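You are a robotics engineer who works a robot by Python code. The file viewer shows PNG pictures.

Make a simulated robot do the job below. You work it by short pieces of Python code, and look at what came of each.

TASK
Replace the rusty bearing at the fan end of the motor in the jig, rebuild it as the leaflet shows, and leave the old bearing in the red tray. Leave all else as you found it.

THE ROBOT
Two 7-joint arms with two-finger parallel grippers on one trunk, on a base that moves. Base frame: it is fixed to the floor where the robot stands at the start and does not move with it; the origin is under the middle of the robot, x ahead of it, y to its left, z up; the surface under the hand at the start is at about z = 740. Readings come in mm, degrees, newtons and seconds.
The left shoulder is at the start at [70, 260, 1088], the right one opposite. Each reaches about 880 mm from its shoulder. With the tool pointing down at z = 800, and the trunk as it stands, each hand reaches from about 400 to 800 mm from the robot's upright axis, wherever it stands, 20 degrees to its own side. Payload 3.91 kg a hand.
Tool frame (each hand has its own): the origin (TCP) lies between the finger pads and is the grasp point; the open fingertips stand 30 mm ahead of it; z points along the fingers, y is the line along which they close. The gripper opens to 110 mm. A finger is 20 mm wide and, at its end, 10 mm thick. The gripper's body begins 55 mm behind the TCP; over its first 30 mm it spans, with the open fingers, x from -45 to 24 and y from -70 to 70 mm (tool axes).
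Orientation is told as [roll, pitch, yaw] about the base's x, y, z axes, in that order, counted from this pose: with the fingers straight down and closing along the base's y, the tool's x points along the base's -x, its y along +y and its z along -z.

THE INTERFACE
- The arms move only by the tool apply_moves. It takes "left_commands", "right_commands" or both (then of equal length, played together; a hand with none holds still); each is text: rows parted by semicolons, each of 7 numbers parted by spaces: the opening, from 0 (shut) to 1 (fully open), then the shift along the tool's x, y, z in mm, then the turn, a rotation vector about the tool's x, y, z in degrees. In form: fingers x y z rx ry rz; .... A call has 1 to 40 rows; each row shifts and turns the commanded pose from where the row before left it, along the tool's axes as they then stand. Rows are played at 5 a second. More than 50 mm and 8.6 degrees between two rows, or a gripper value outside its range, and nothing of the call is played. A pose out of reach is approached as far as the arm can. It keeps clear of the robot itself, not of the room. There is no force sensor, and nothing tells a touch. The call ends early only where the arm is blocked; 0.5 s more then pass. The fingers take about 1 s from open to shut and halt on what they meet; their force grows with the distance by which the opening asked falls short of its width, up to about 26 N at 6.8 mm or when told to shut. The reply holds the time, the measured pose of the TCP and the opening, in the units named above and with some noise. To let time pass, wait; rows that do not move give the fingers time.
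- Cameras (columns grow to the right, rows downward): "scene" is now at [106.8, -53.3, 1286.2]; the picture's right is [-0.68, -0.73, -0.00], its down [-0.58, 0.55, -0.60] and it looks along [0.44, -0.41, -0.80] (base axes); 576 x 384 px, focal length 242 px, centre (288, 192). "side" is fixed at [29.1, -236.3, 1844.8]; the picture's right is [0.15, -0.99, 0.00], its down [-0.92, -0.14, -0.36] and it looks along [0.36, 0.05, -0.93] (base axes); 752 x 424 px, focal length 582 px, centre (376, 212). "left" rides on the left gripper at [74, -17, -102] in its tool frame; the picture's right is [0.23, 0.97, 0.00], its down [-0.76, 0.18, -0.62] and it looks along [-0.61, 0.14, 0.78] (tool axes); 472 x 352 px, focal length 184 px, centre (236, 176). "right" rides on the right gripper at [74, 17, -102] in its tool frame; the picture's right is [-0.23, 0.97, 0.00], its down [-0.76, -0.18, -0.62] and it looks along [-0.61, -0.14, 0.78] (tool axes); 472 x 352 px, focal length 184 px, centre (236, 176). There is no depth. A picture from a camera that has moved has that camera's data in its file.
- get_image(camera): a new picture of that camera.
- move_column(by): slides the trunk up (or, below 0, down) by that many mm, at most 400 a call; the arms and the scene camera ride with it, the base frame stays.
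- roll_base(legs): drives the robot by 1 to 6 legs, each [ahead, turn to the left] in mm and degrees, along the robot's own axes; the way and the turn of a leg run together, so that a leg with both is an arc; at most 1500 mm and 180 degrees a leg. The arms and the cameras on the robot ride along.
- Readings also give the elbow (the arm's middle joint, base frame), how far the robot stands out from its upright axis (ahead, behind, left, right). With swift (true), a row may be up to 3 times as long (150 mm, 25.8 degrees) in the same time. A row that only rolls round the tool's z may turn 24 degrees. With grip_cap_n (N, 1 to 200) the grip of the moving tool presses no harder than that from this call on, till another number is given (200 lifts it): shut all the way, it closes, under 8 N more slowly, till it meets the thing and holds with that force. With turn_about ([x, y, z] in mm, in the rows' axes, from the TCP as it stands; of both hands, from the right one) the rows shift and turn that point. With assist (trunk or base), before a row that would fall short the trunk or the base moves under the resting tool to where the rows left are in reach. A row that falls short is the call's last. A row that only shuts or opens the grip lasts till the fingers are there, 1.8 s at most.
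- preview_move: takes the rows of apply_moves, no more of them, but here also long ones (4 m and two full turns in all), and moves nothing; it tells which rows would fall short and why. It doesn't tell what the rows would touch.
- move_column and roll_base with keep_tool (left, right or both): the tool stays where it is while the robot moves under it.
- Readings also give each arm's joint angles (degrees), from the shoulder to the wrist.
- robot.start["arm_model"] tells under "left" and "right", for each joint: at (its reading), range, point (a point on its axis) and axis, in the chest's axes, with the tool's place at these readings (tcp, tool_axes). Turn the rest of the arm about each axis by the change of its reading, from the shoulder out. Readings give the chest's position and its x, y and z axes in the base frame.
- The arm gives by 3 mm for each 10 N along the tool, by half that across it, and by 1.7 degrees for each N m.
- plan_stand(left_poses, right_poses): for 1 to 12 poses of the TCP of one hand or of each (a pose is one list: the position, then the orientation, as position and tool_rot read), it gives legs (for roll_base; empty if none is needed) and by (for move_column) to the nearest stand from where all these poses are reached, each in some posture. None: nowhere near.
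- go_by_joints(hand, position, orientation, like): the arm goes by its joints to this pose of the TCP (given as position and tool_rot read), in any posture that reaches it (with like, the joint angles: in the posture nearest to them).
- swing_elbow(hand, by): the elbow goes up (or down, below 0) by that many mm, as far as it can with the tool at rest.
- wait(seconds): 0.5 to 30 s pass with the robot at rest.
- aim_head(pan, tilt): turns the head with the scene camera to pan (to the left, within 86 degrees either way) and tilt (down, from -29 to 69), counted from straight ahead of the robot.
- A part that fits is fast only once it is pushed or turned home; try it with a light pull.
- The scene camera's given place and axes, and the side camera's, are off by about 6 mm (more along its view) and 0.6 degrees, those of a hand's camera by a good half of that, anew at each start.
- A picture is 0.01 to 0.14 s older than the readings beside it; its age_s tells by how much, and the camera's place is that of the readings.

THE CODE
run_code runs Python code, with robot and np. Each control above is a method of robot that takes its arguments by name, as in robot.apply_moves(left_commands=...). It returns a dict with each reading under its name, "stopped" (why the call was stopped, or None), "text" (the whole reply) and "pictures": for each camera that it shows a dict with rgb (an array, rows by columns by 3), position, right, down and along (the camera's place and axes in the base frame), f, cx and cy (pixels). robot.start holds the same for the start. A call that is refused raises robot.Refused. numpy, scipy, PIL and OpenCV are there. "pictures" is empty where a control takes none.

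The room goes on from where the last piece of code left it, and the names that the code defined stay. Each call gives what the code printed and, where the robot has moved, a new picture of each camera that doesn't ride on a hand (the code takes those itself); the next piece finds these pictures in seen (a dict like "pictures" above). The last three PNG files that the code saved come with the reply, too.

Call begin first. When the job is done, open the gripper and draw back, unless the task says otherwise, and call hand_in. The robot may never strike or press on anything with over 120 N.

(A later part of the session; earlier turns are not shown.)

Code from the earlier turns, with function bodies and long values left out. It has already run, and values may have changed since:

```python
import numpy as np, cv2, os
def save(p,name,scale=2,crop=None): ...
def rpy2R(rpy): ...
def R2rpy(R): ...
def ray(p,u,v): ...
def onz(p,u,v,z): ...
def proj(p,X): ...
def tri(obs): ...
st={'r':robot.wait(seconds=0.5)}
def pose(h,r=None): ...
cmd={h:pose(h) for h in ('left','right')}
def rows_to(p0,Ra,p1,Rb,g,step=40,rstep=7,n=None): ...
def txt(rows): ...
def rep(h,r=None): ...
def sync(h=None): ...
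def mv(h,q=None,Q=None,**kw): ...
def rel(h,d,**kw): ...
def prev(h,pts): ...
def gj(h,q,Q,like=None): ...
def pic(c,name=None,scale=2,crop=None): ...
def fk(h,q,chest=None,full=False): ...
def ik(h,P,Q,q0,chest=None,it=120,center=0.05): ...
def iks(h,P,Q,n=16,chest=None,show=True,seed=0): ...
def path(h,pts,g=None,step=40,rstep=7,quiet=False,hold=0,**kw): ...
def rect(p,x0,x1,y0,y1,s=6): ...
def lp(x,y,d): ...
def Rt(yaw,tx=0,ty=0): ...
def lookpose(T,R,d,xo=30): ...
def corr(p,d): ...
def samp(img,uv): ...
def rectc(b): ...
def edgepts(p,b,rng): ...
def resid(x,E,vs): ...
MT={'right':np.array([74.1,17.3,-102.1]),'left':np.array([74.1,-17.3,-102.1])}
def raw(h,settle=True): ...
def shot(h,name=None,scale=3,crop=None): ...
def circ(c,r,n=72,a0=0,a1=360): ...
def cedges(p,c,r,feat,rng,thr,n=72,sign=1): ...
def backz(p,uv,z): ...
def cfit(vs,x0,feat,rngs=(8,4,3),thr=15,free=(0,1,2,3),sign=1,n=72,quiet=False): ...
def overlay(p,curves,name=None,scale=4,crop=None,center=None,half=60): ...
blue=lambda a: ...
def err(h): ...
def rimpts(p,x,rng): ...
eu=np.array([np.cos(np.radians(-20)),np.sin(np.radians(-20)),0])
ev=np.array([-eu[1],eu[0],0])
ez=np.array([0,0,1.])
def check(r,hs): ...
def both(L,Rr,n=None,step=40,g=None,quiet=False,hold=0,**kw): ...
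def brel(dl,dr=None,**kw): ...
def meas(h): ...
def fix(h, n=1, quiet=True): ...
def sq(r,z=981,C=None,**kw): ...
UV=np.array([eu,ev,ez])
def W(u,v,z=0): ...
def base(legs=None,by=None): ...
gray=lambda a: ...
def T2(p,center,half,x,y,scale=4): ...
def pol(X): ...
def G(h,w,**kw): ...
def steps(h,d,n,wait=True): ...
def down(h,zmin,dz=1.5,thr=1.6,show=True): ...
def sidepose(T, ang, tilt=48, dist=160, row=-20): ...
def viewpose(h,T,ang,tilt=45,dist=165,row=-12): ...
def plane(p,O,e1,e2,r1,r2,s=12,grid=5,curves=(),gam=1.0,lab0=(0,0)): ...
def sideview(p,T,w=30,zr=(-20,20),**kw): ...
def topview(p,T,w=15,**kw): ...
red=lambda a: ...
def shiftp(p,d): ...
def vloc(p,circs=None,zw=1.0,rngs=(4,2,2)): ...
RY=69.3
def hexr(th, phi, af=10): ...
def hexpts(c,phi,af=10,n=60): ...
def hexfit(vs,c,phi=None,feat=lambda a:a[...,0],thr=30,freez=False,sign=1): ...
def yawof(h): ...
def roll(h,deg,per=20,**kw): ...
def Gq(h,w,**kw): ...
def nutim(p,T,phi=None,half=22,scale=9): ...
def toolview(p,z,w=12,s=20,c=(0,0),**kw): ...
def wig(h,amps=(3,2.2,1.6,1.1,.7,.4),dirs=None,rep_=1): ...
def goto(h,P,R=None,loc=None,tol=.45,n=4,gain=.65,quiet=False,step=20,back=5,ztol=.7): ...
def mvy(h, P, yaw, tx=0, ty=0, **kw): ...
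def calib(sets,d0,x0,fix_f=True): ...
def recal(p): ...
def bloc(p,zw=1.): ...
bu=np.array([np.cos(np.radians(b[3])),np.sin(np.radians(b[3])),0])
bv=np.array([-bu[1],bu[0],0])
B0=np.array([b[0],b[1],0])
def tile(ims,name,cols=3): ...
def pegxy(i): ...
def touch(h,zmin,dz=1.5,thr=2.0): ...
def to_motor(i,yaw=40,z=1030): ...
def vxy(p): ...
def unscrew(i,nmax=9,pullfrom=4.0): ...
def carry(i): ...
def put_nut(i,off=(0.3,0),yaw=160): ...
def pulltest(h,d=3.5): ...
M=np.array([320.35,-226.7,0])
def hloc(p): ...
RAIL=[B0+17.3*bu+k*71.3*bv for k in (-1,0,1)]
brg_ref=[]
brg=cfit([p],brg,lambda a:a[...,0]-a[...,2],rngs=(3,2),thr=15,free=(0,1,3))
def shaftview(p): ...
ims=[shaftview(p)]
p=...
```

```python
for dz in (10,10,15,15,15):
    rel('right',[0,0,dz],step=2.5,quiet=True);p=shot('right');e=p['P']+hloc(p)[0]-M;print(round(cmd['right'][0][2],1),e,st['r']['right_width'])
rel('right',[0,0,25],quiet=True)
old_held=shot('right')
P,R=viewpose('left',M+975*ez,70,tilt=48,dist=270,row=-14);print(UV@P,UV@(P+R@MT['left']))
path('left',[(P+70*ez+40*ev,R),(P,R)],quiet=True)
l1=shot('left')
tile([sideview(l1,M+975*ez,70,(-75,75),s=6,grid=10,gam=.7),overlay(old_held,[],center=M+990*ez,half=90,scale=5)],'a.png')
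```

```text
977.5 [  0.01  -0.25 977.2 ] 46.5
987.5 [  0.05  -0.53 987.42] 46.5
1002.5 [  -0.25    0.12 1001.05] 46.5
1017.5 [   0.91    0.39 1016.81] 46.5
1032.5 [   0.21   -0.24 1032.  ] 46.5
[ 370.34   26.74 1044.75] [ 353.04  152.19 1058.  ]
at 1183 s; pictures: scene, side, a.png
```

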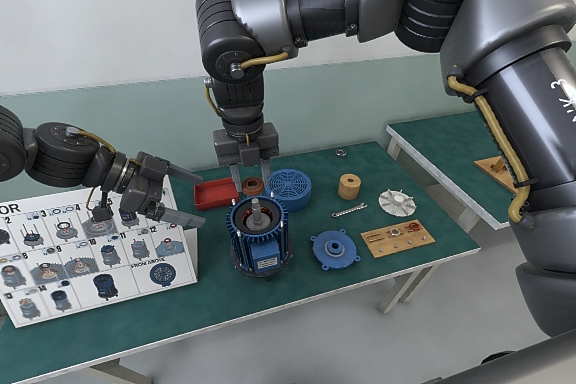

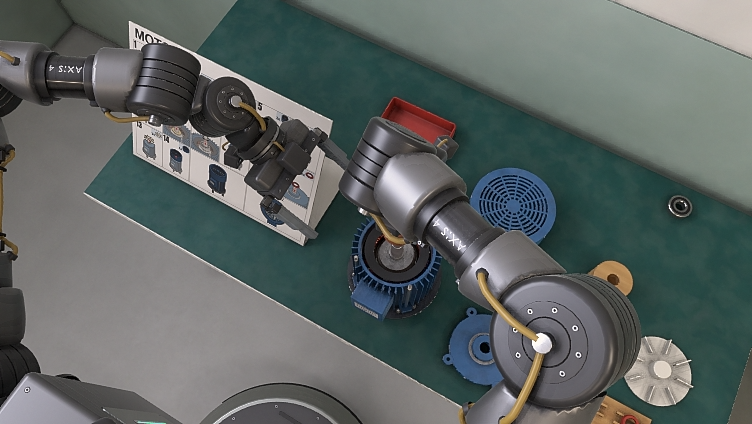

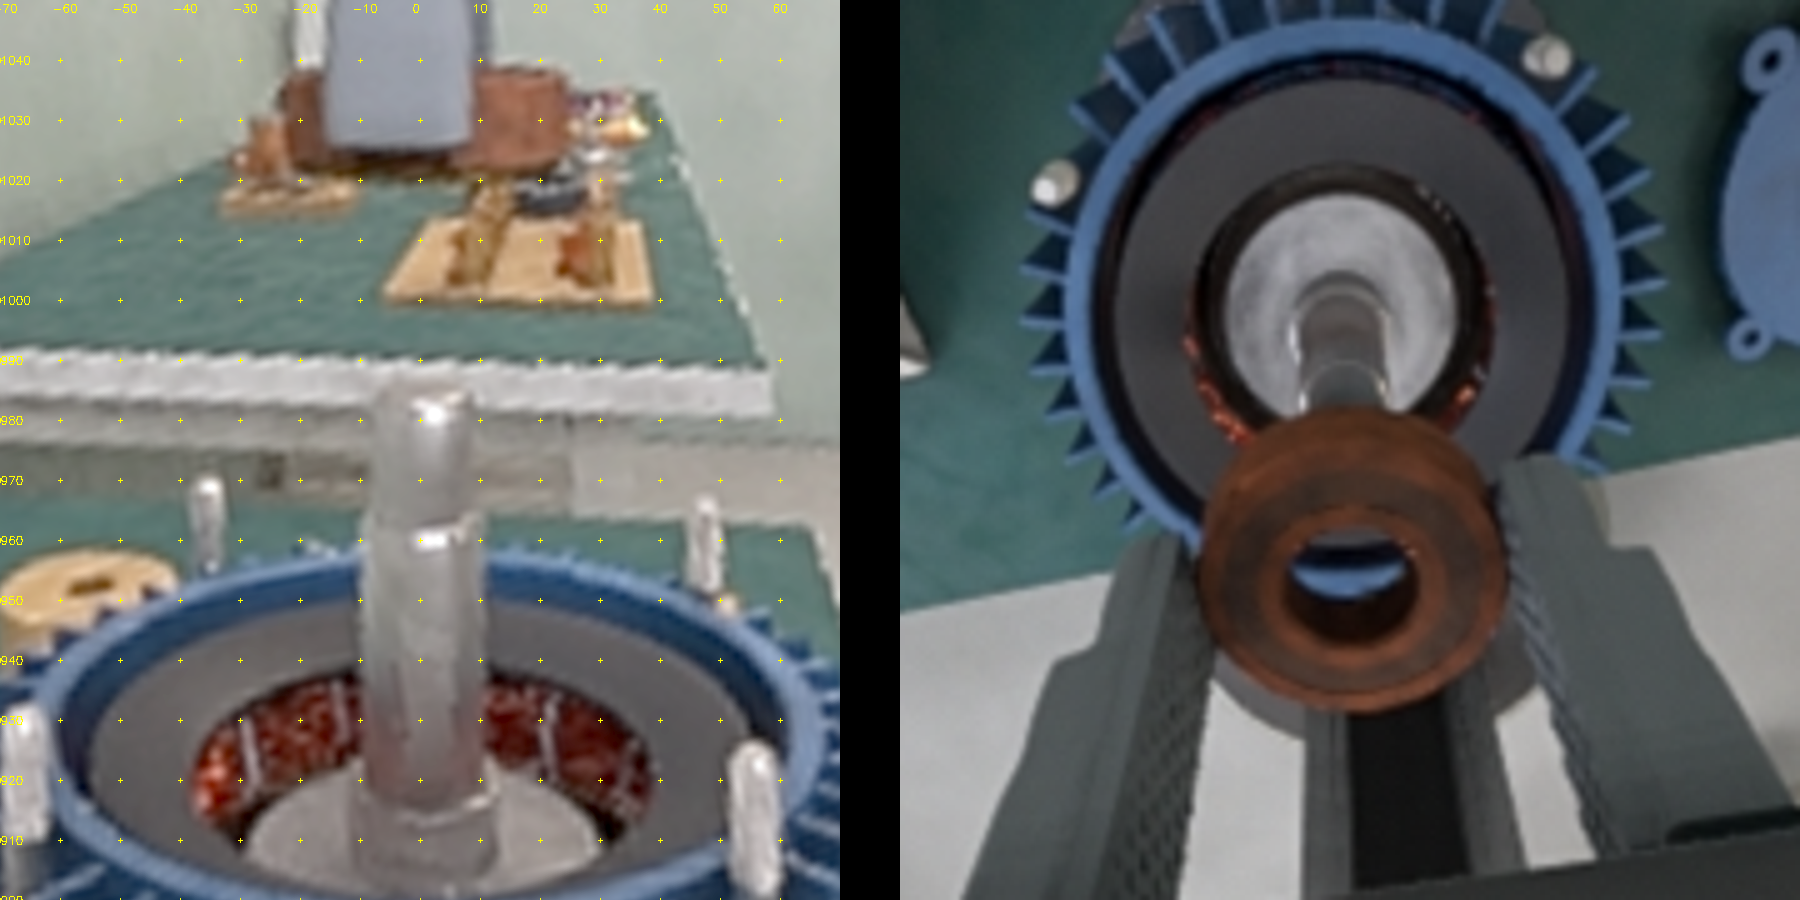

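```python
P,R=viewpose('left',M+1020*ez,70,tilt=72,dist=225,row=-8);print(UV@P,UV@(P+R@MT['left']),UV@(P+R@[0,0,30]))
prev('left',[(P,R)])
mv('left',P,R,step=15)
l2=shot('left')
tile([sideview(l2,M+1020*ez,40,(-30,30),s=12,grid=5,gam=.7),overlay(l2,[],scale=2)],'a.png')
```

```text
[ 369.85   -4.79 1012.75] [352.55 115.21 973.83] [ 369.85  -33.33 1003.48]
every row is in reach
left pos [ 347.5 -131.3 1012.3] rot [   1.   -71.8 -111.3] w 110.0 j [  87.   44. -100.  111.  -11.   20.   76.] el [ 370.  338. 1144.] stop None
   err [ 1.6  -0.3  -0.45] [ 0.08 -0.36 -0.35]
at 1185 s; pictures: scene, side, a.png
```

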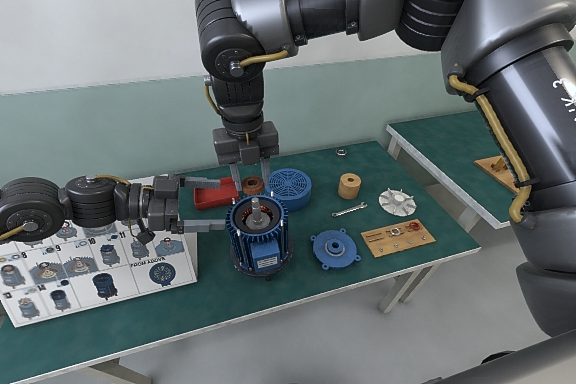

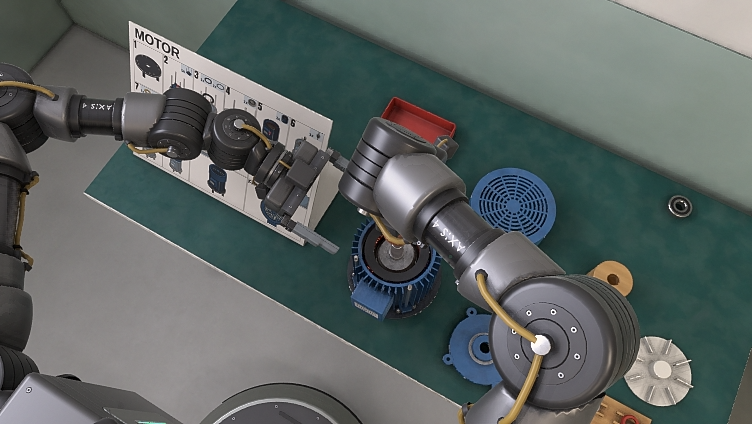

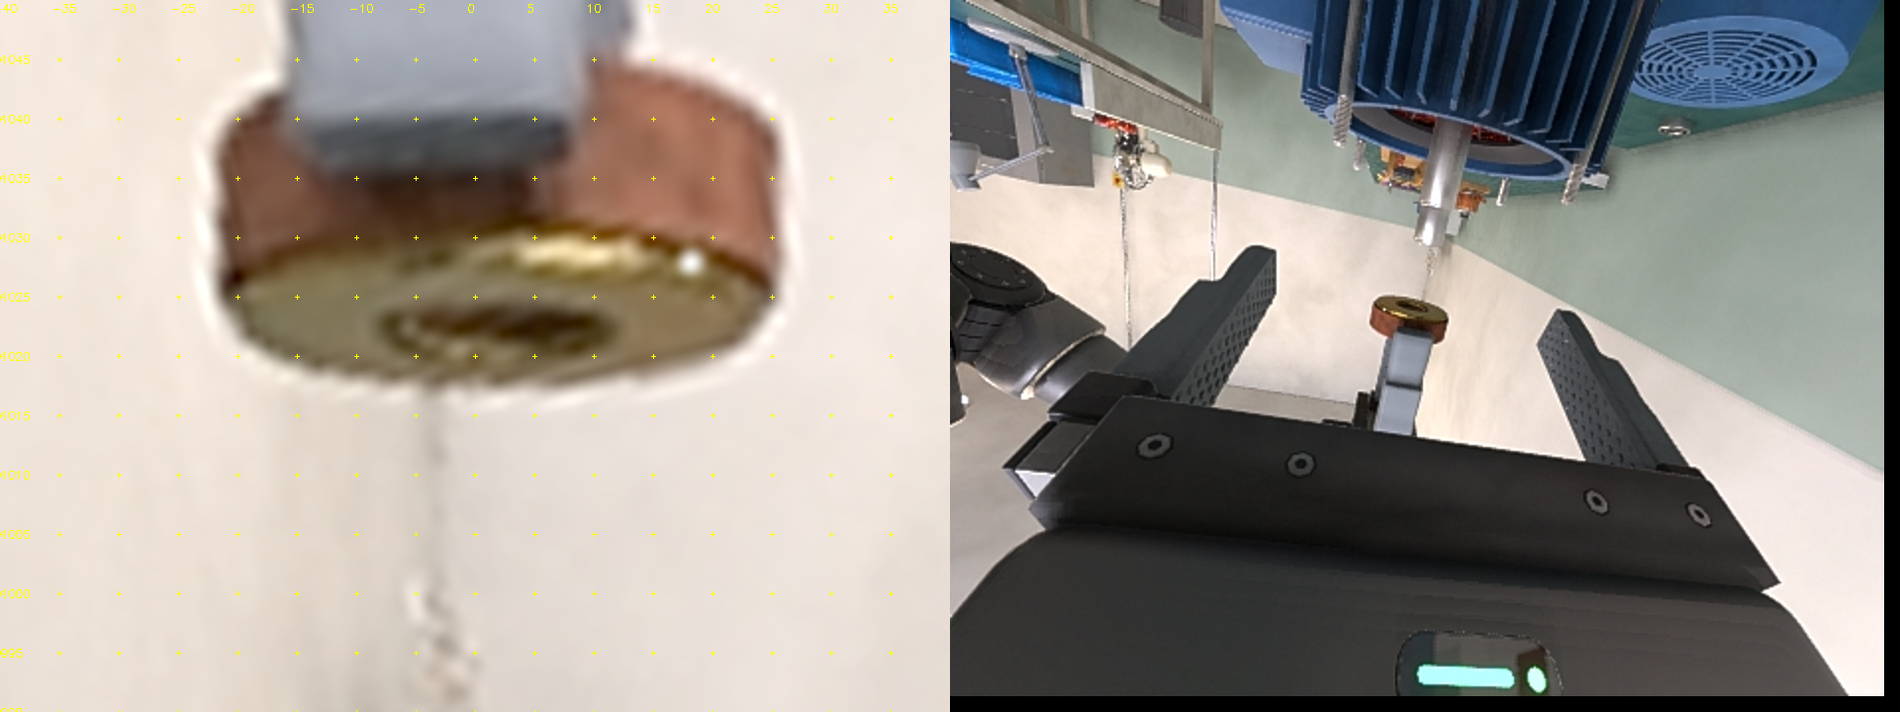

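```python
path('left',[(cmd['left'][0]+60*ev+60*ez,None),(W(380,200,1130),Rt(250))],quiet=True)
path('right',[(M+1035*ez,None),(W(360,-240,1035),None),(W(345,-400,900),None),(RAIL[2]+830*ez,Rt(RY))],quiet=True,step=12,rstep=4)
p=goto('right',RAIL[2]+797*ez,Rt(RY),loc=bloc,tol=.7,n=2)
p=shot('right');sc=pic('scene')
tile([overlay(p,[],center=p['P']+p['Q']@[0,0,28],half=70,scale=5),overlay(sc,[],center=RAIL[2]+770*ez,half=40,scale=8)],'a.png')
```

```text
loc rejected [-0.03  0.01  0.05] [21]
loc rejected [0.62 0.38 0.21] [22]
right at [ 166.65 -541.3   797.  ] err [-0.61 -0.33  0.15] [ 0.23 -0.02  0.21] it 1
at 1203 s; pictures: scene, side, a.png
```

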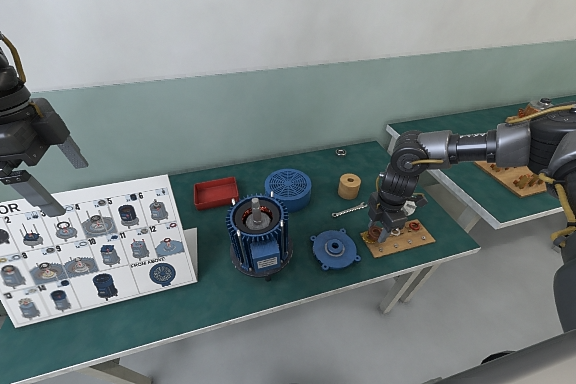

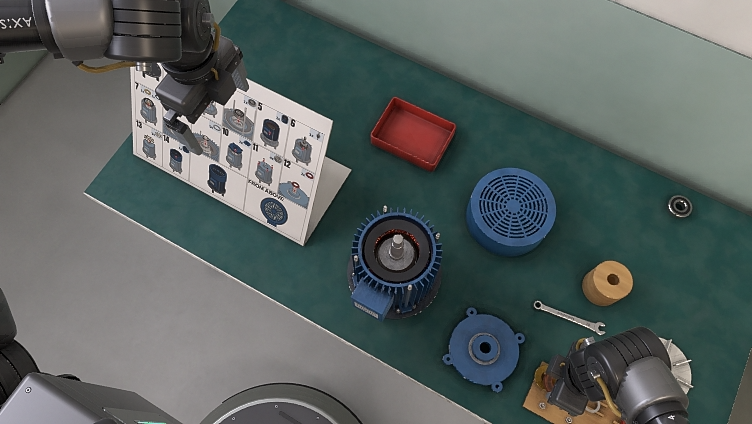

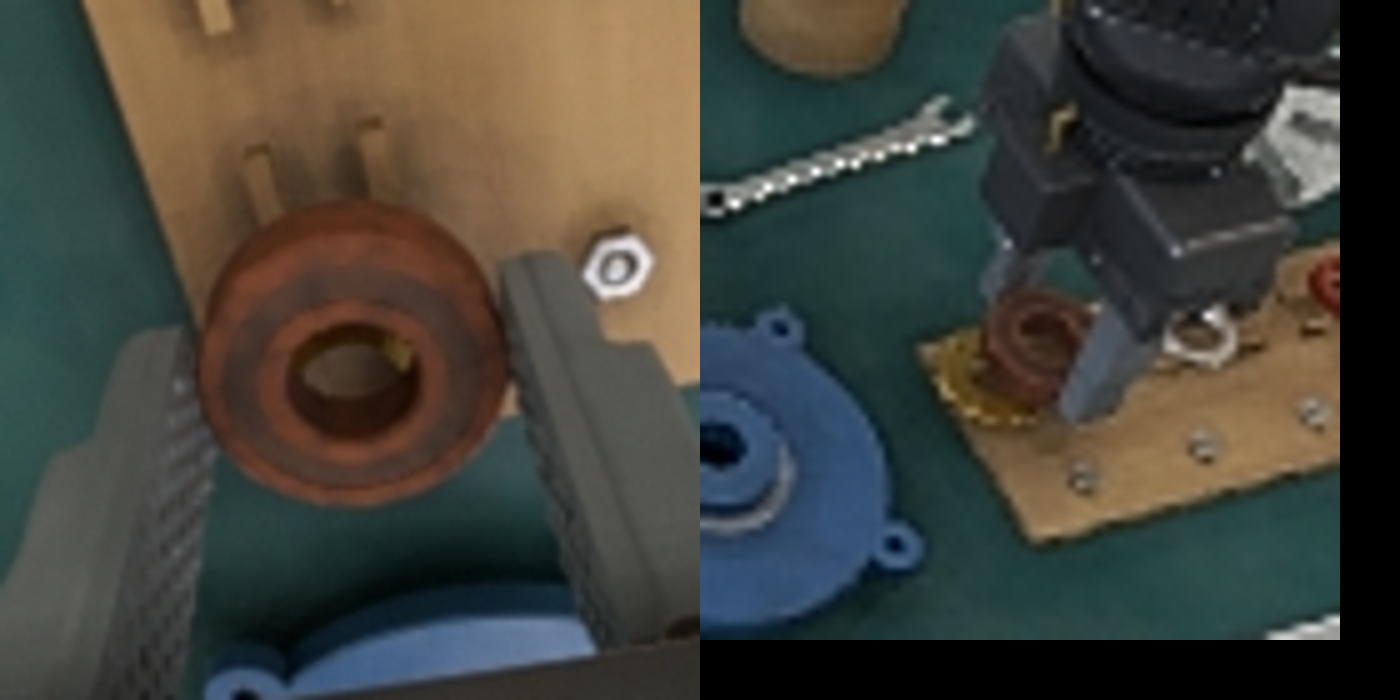

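```python
rel('right',[0,0,40],step=10,quiet=True)
shv=[]
for yaw in (RY,160):
    mvy('right',lookpose(RAIL[2]+12*bv+752*ez,Rt(yaw),90,42),yaw,quiet=True,step=15);p=shot('right');shv.append(shiftp(p,bloc(p)[0]))
tile([plane(p,RAIL[2]+753.5*ez,bv,-bu,(-45,55),(-45,45),s=8,grid=10) for p in shv],'a.png')
```

```text
at 1210 s; pictures: scene, side, a.png
```

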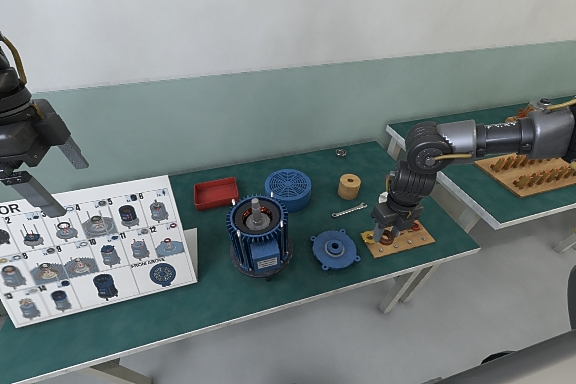

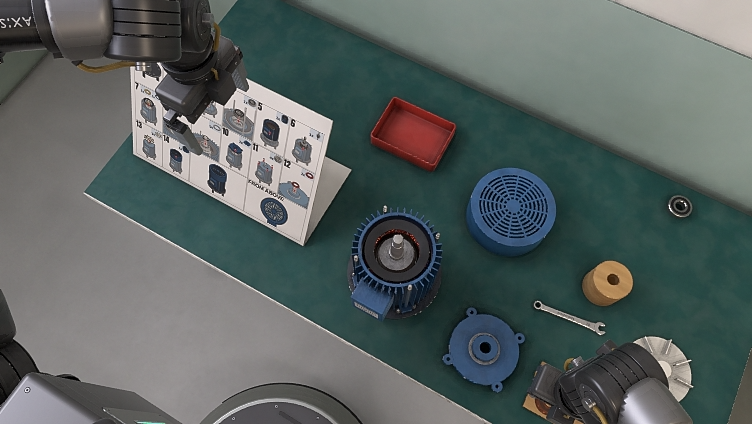

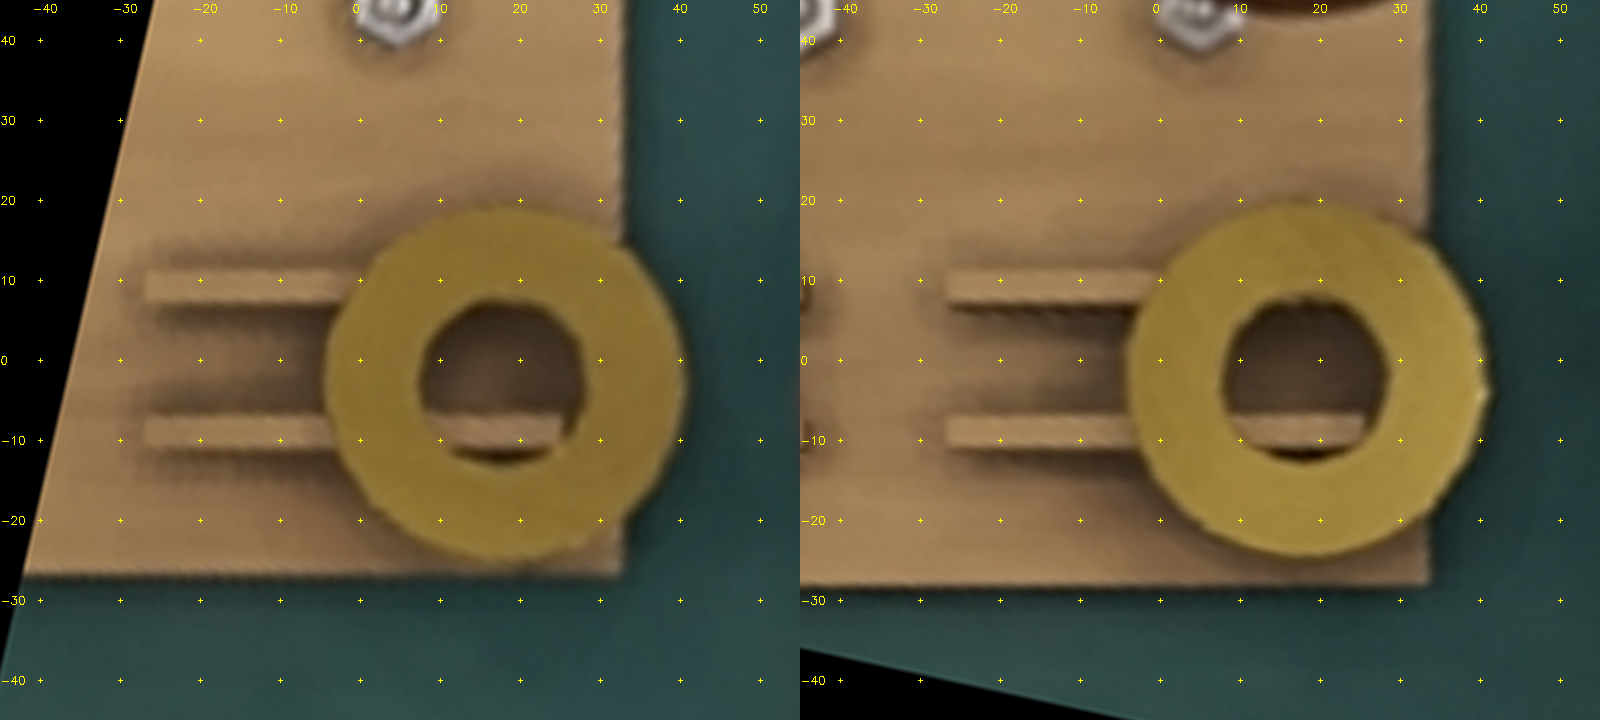

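```python
yel=lambda a:a[...,1]-1.5*a[...,2]
shim_tab=cfit(shv,[*(RAIL[2]+18*bv+2.5*bu)[:2],753.5,22.4],yel,rngs=(3,2),thr=8)
path('right',[([*cmd['right'][0][:2],920],None),(W(330,-300,1080),Rt(160))],quiet=True,step=25)
work_base=np.array(st['r']['chest position'])
base([[150,0],[0,14]])
mvy('right',W(610,-30,1060),175,quiet=True,step=25)
p=shot('right');tray_view=p
tile([plane(p,W(675,5,768),-ev,eu,(-120,120),(-100,100),s=4,grid=20),overlay(p,[],scale=2)],'a.png')
rep('right')
```

```text
fit [ 175.85 -525.25  756.35   22.6 ] n [62, 62] med res 0.26661113328438724
robot uv [  13.89  -53.37 1168.6 ] [-3.8, -54.3, -7.4] [array([ 2.57, -0.37, -0.8 ,  0.09, -0.11, -0.15]), array([-0.71, -0.81,  3.6 ,  0.19, -0.12, -0.15])]
right pos [ 560.9 -239.3 1062.5] rot [ -0.1   0.3 174.8] w 46.5 j [ 122.    6. -120.   78.  -71.   37.  -22.] el [ 357. -380. 1358.] stop None
at 1219 s; pictures: scene, side, a.png
```

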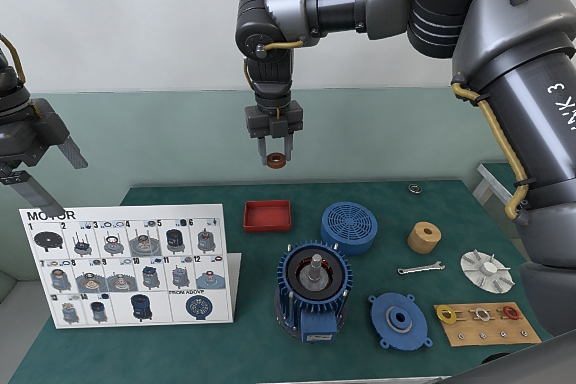

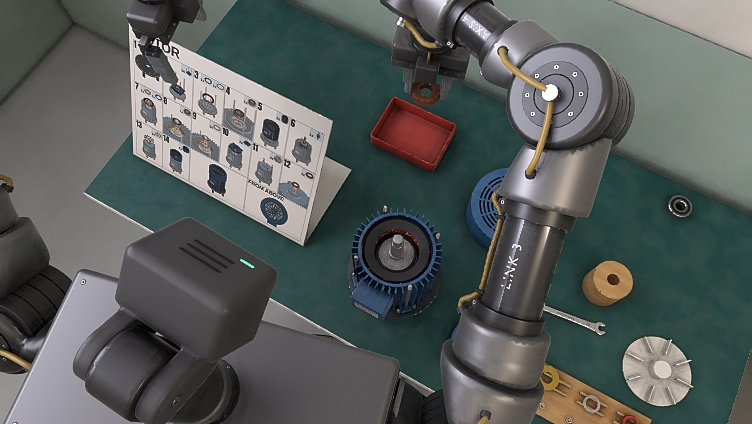

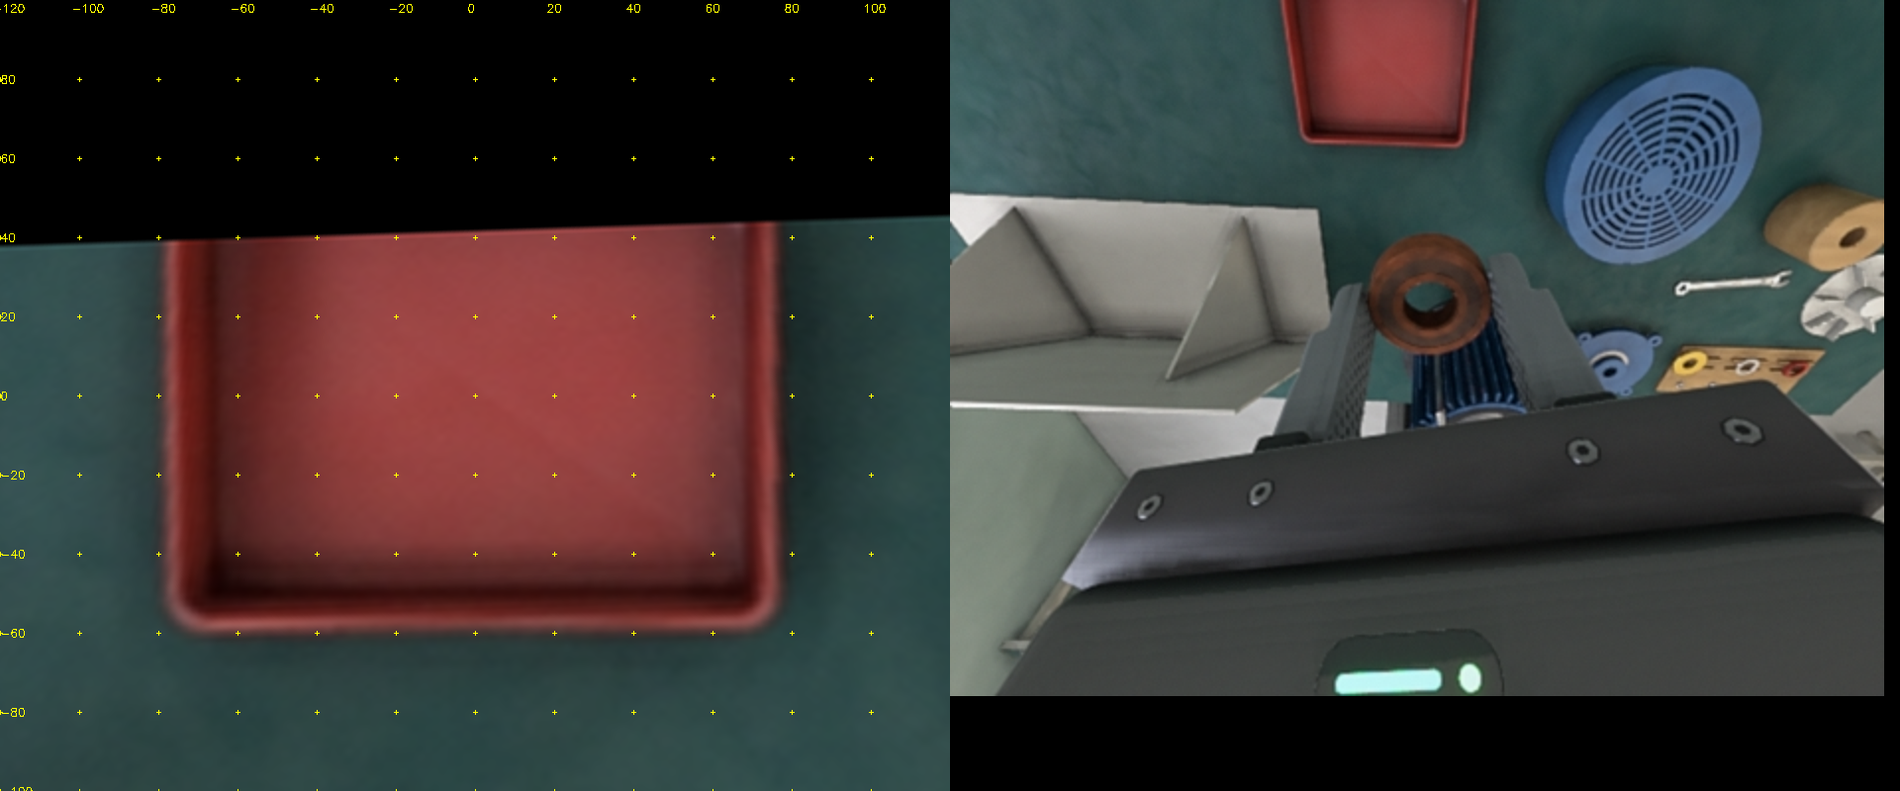

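```python
TP=W(665,-2)
def clear(h,X):
    P,Q,pts,ax=fk(h,st['r'][h+'_joint angles'],None,True);ch=np.array([pts[1],pts[3],pts[4],pts[5],P]);d=[]
    for a,b_ in zip(ch[:-1],ch[1:]):
        t=np.clip((X-a)@(b_-a)/((b_-a)@(b_-a)),0,1);d.append(np.linalg.norm(a+t*(b_-a)-X))
    return np.round(d)
prev('right',[(TP+1000*ez,Rt(160)),(TP+775*ez,None)])
for z in (1000,900,840,800):
    mv('right',TP+z*ez,Rt(160),quiet=True,step=25);print(z,clear('right',M+987*ez),UV@np.array(st['r']['right_elbow']))
p=goto('right',TP+790*ez,Rt(160),tol=1.5,n=1)
mv('right',TP+783*ez,quiet=True)
z=touch('right',771);print(clear('right',M+987*ez))
mv('right',[*cmd['right'][0][:2],z-.3],quiet=True);G('right',60)
rel('right',[0,0,70],step=15,quiet=True);p=shot('right')
mv('right',W(600,-80,1080),step=25)
overlay(p,[],'a.png',scale=2);
```

```text
every row is in reach
1000 [284. 326. 367. 304.] [ 477.76 -168.24 1294.8 ]
900 [248. 271. 318. 302.] [ 494.43 -173.99 1232.  ]
840 [218. 235. 299. 305.] [ 498.08 -165.32 1189.9 ]
800 [194. 208. 286. 303.] [ 494.44 -157.06 1158.3 ]
right at [ 624.21 -229.32  790.  ] err [ 1.39 -0.04  0.8 ] [-0.1   0.02 -0.13] it 1
[(781.5, 782.9), (780.0, 780.9), (778.5, 780.4), (777.0, 778.6), (775.5, 778.6)] [ 1.09  0.02  3.1  -0.22 -0.03 -0.1 ]
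[174. 186. 282. 305.]
right grip 60 -> 60.1 err [ 1.39 -0.78  3.7  -0.36 -0.4  -0.  ]
right pos [ 536.7 -279.7 1081.4] rot [  0.    0.3 159.9] w 60.1 j [ 126.   13. -120.   87.  -71.   36.   -7.] el [ 333. -422. 1378.] stop None
   err [0.25 0.69 1.4 ] [-0.1  -0.28 -0.1 ]
at 1238 s; pictures: scene, side, a.png
```

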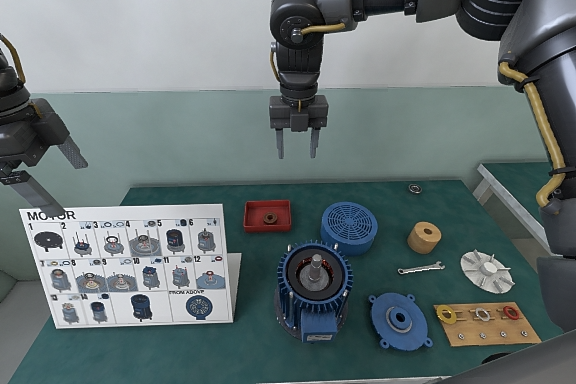

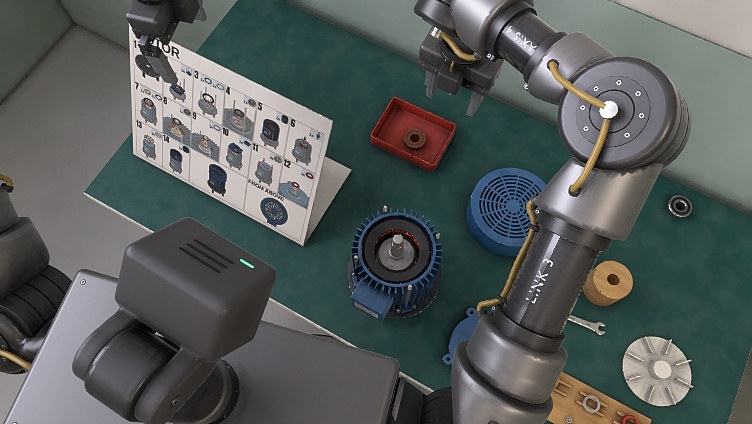

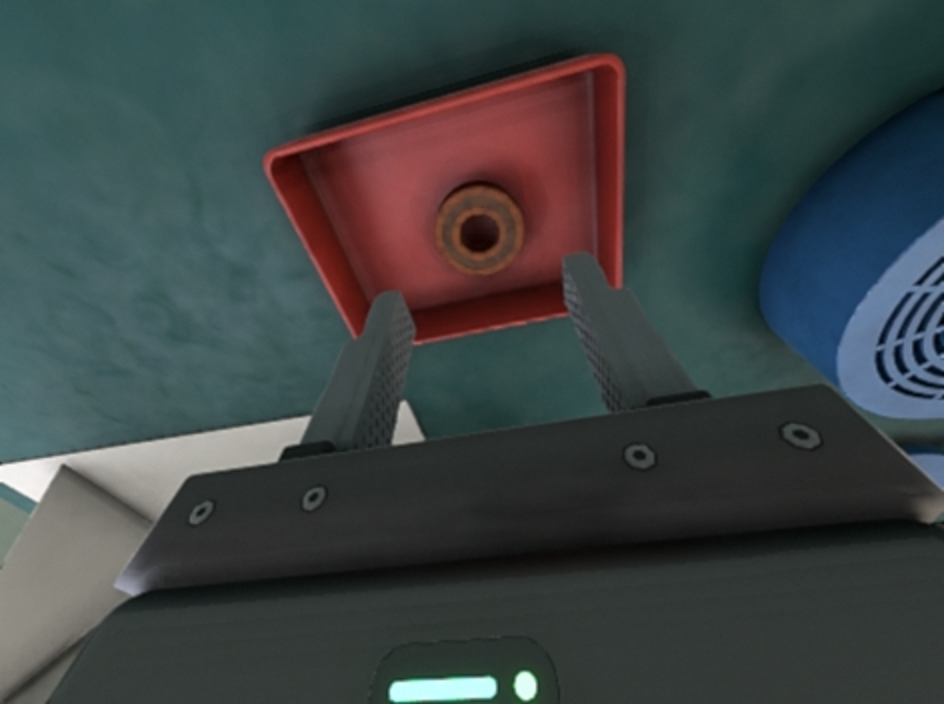

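```python
sc=pic('scene');NB=onz(sc,415,188,750);print(UV@NB, UV@onz(seen['side'],680,206,754))
NB=W(778,-548)
R=Rt(138.5,0,25)
for z in (880,775): print(ik('right',NB+z*ez,R,st['r']['right_joint angles']))
prev('right',[(W(620,-400,1040),Rt(138.5)),(NB+880*ez-R[:,2]*20,R),(NB+772*ez-R[:,2]*20,R)])
```

```text
[ 776.6  -549.15  750.  ] [ 784.8  -542.08  754.  ]
(array([ 83.25,  54.16, -86.11,  48.54, -63.66, -13.23, -64.86]), np.float64(3.574800772258379e-06), np.float64(20.339456670877503), array([ 235.89, -640.06, 1140.24]))
(array([ 67.79,  48.52, -74.59,  36.83, -53.02, -14.81, -75.28]), np.float64(6.974865136885228e-08), np.float64(30.978616103595435), array([ 249.73, -616.76, 1071.53]))
every row is in reach
at 1238 s; pictures: scene, side
```

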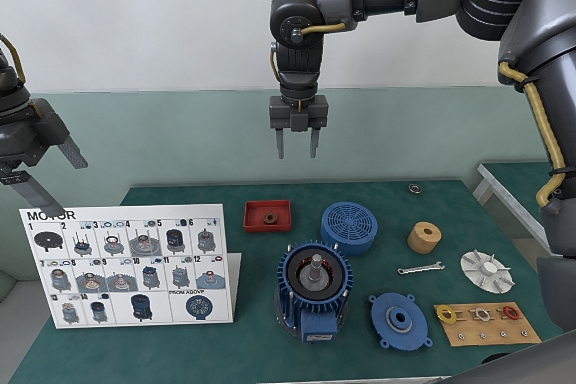

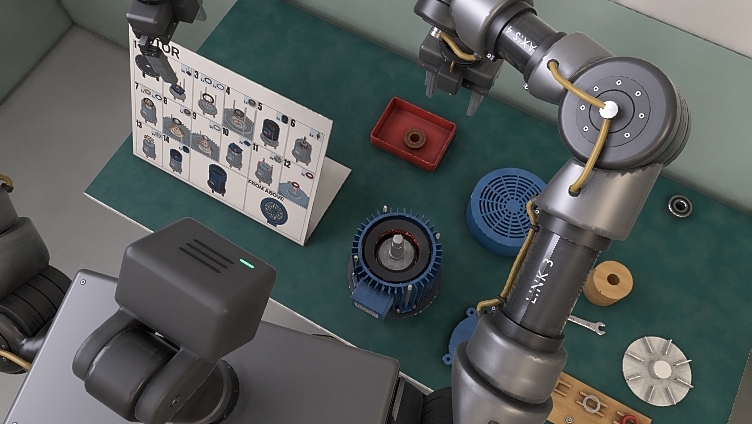

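```python
mvy('right',W(620,-420,1020),100,quiet=True,g=66/110)
path('right',[(W(660,-480,960),Rt(40)),(W(700,-530,900),Rt(-20,0,-15))]);
p1=shot('right')
tile([plane(p1,W(780,-548,740),-ev,eu,(-100,100),(-80,100),s=4,grid=20),overlay(p1,[],scale=2)],'a.png')
```

```text
right pos [ 474.7 -736.8  901.8] rot [  0.3 -15.  -20.3] w 66.4 j [ 104.   62. -119.   71.  -63.    6.  113.] el [ 184. -671. 1203.] stop None
   err [-1.81  0.65  1.8 ] [ 0.27 -0.1  -0.22]
at 1245 s; pictures: scene, side, a.png
```

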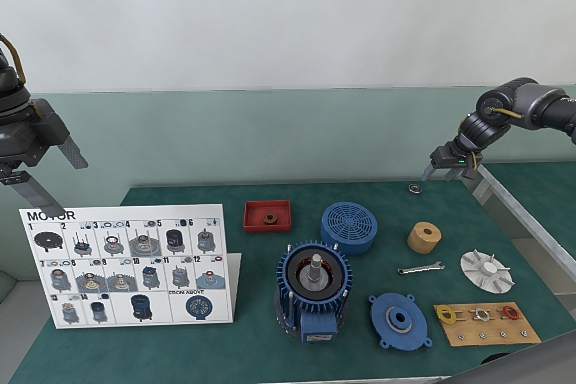

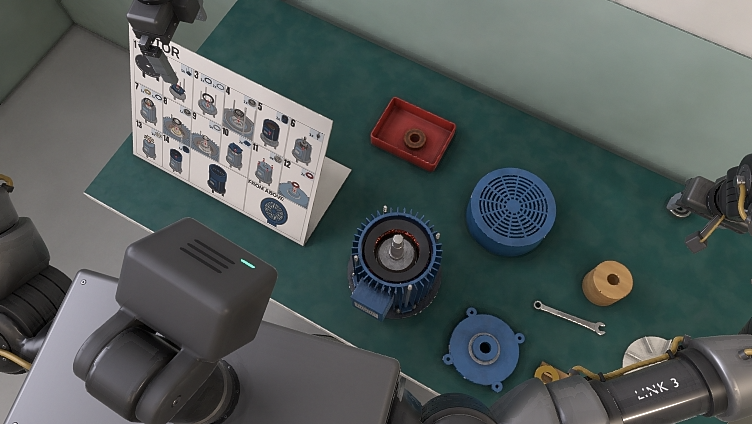

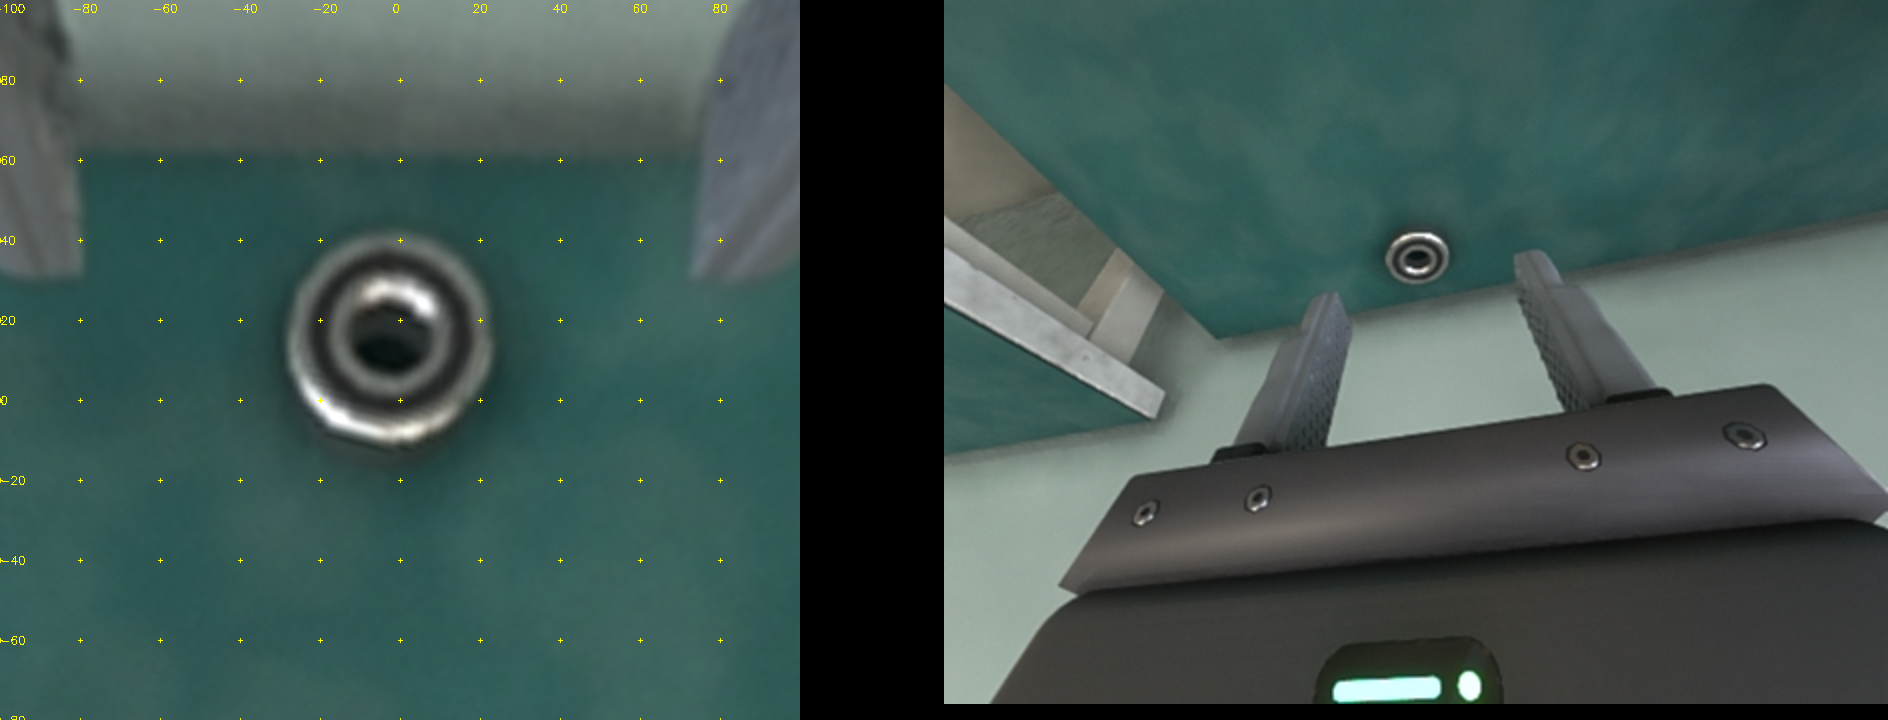

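```python
R=Rt(-20,0,-15)
nb=cfit([p1],[*W(785,-546)[:2],754,23.5],lambda a:a[...,0],rngs=(4,2),thr=15,free=(0,1))
X=np.array([*nb[:2],747.8]);T=X-R[:,2]*26.5
prev('right',[(T+45*ez,R),(T,R)])
p2=goto('right',T+45*ez,R,tol=1,n=2);rep('right')
nb=cfit([p1,p2],nb,lambda a:a[...,0],rngs=(3,2),thr=15,free=(0,1,3));print(UV@nb[:3])
overlay(p2,[circ(nb[:3],nb[3])],'a.png',center=nb[:3],half=60,scale=6);
```

```text
fit [ 550.51 -779.05  754.     23.5 ] n [72] med res 0.5118624602005539
every row is in reach
right at [ 544.06 -776.71  818.4 ] err [-0.87 -1.09  1.5 ] [ 0.25 -0.04 -0.04] it 2
right pos [ 543.  -777.7  819.7] rot [  0.2 -15.  -20.1] w 66.4 j [  85.   41. -126.   25.  -50.   30.  104.] el [ 298. -590. 1125.] stop None
fit [ 551.21 -780.34  754.     23.97] n [72, 72] med res 0.2871870506161933
[ 784.86 -544.76  754.  ]
at 1250 s; pictures: scene, side, a.png
```

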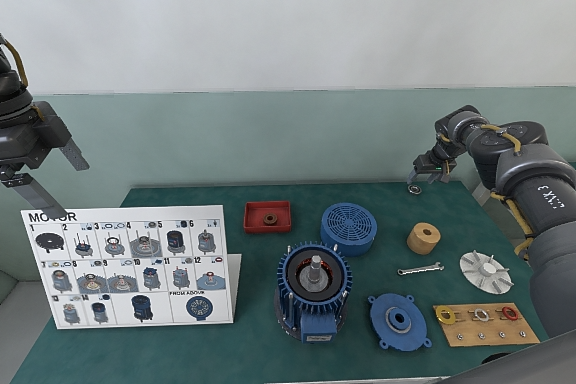

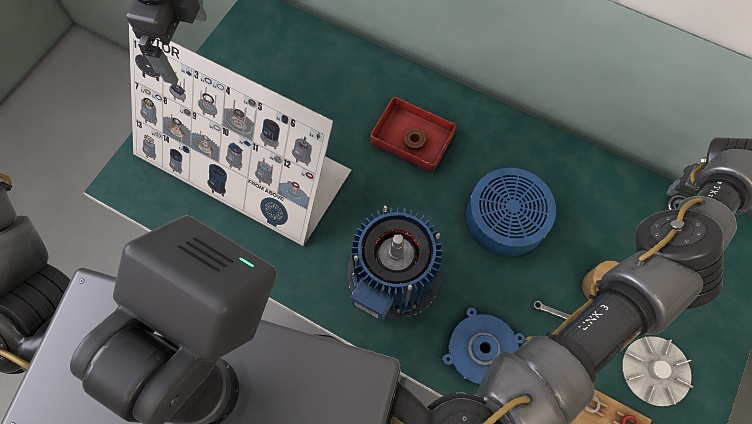

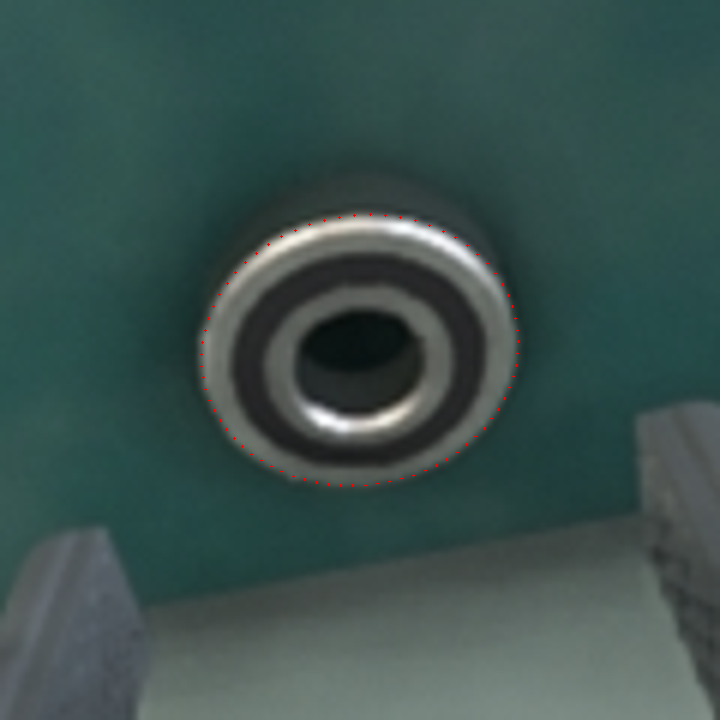

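```python
X=np.array([*nb[:2],747.8]);T=X-R[:,2]*26.5
mv('right',T+8*ez,step=10);mv('right',T,step=3)
G('right',0)
p=shot('right');nb_grip=p
rel('right',[0,0,20],step=5);path('right',[(W(700,-520,860),None),(W(560,-400,1000),None)],step=20)
p=shot('right')
tile([overlay(q,[],center=q['P']+q['Q']@[0,0,26],half=60,scale=5) for q in (nb_grip,p)],'a.png')
```

```text
right pos [ 543.8 -779.2  781.5] rot [  0.2 -14.9 -20.2] w 66.4 j [  78.   36. -133.   16.  -40.   40.  112.] el [ 308. -565. 1082.] stop None
   err [-0.97 -1.2   0.1 ] [ 0.22  0.03 -0.15]
right pos [ 544.8 -778.1  774. ] rot [  0.2 -15.  -20.1] w 66.4 j [  76.   36. -135.   15.  -37.   41.  114.] el [ 307. -563. 1076.] stop None
   err [ 0.03 -0.1   0.6 ] [ 0.18 -0.07 -0.05]
right grip 0 -> 45.5 err [ 0.33  0.1   0.1   0.13  0.06 -0.17]
right pos [ 544.  -778.8  793.3] rot [  0.1 -14.9 -20.2] w 45.5 j [  80.   37. -130.   17.  -45.   37.  107.] el [ 310. -568. 1096.] stop None
   err [-0.77 -0.8  -0.1 ] [ 0.13  0.06 -0.17]
right pos [ 390.7 -566.3 1001.2] rot [  0.  -14.9 -20.2] w 45.5 j [ 129.   66. -122.  121.  -79.    1.  154.] el [ 132. -675. 1271.] stop None
   err [1.28 1.11 1.2 ] [ 0.03  0.09 -0.2 ]
at 1260 s; pictures: scene, side, a.png
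```

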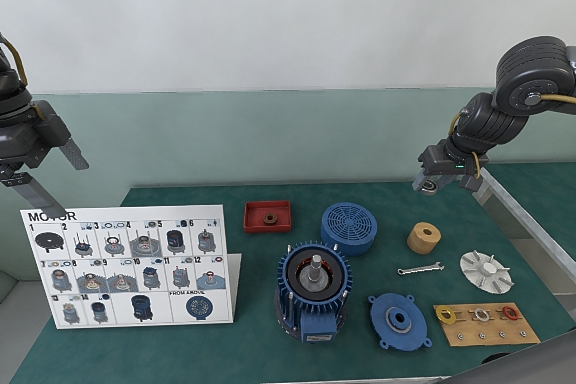

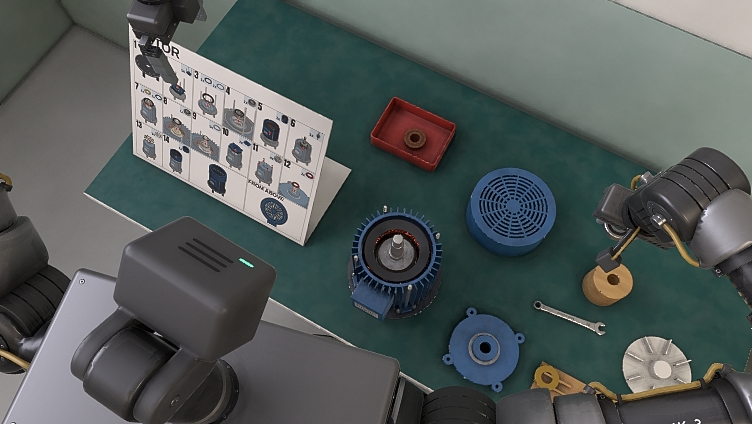

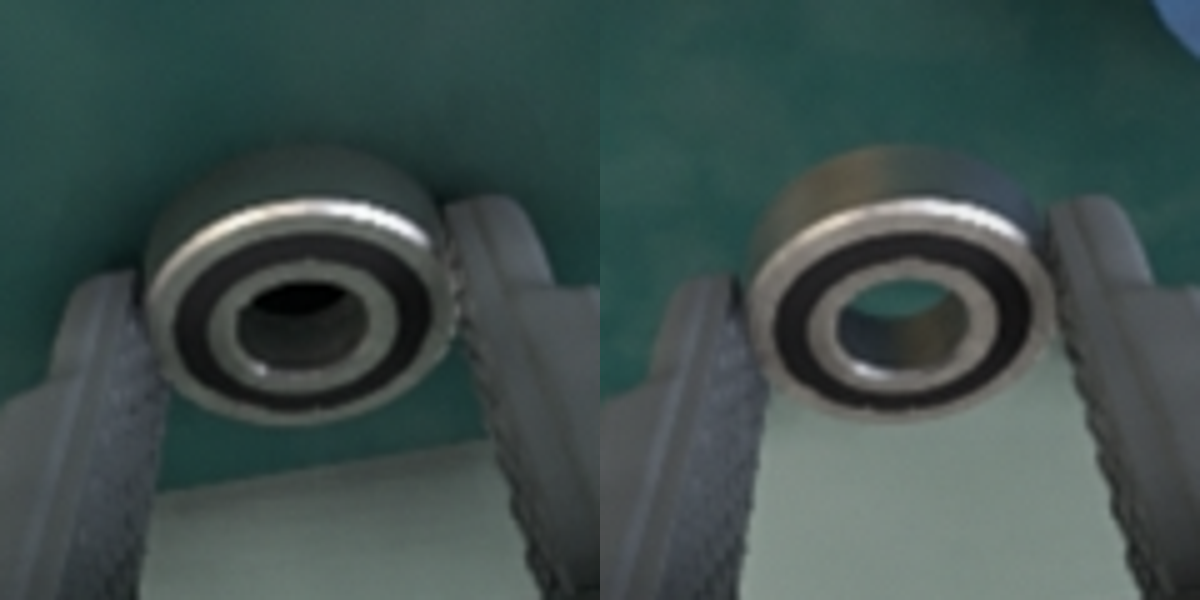

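```python
mvy('right',W(560,-400,1020),20,0,-15,quiet=True)
base([[0,-14],[-150,0]])
NB2=W(455,-285);R=Rt(20,0,-15);T=NB2+747.8*ez-R[:,2]*26.5
prev('right',[(T+150*ez,R),(T,R)])
path('right',[(T+150*ez,R),(T+30*ez,R)],quiet=True,step=25)
p=goto('right',T+8*ez,R,tol=1.5,n=1)
z=touch('right',T[2]-5)
mv('right',[*cmd['right'][0][:2],z-.3],quiet=True);G('right',62)
rel('right',[0,0,50],step=10,quiet=True);p=shot('right')
overlay(p,[],'a.png',scale=2);
```

```text
STOPPED None [('right hand out of reach, approached as far as the arm can', 'row 4 (row 4: joint 5, 7 at its end (1 is at the shoulder); short by 0.0 mm and 7.0 degrees)')]
right pos [ 391.4 -567.5 1001.3] rot [  2.1 -12.8 -38.3] w 45.5 j [ 126.   64. -120.  119.  -82.    2.  172.] el [ 144. -672. 1268.] stop None
Traceback (most recent call last):
  File "code97", line 2, in <module>
    mvy('right',W(560,-400,1020),20,0,-15,quiet=True)
    ~~~^^^^^^^^^^^^^^^^^^^^^^^^^^^^^^^^^^^^^^^^^^^^^^
  File "code55", line 22, in mvy
    return path(h,[(p0+(P-p0)*j/k,Rt(y0+(yaw-y0)*j/k,*((tx,ty) if j==k else (0,0)))) for j in range(1,k+1)],**kw)
  File "code6", line 41, in path
    print('STOPPED',r['stopped'],[(k,r[k]) for k in bad]);rep(h);sync(h);raise RuntimeError('move ended early')
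                                                                         ^^^^^^^^^^^^^^^^^^^^^^^^^^^^^^^^^^^^^^
RuntimeError: move ended early
at 1261 s; pictures: scene, side
```

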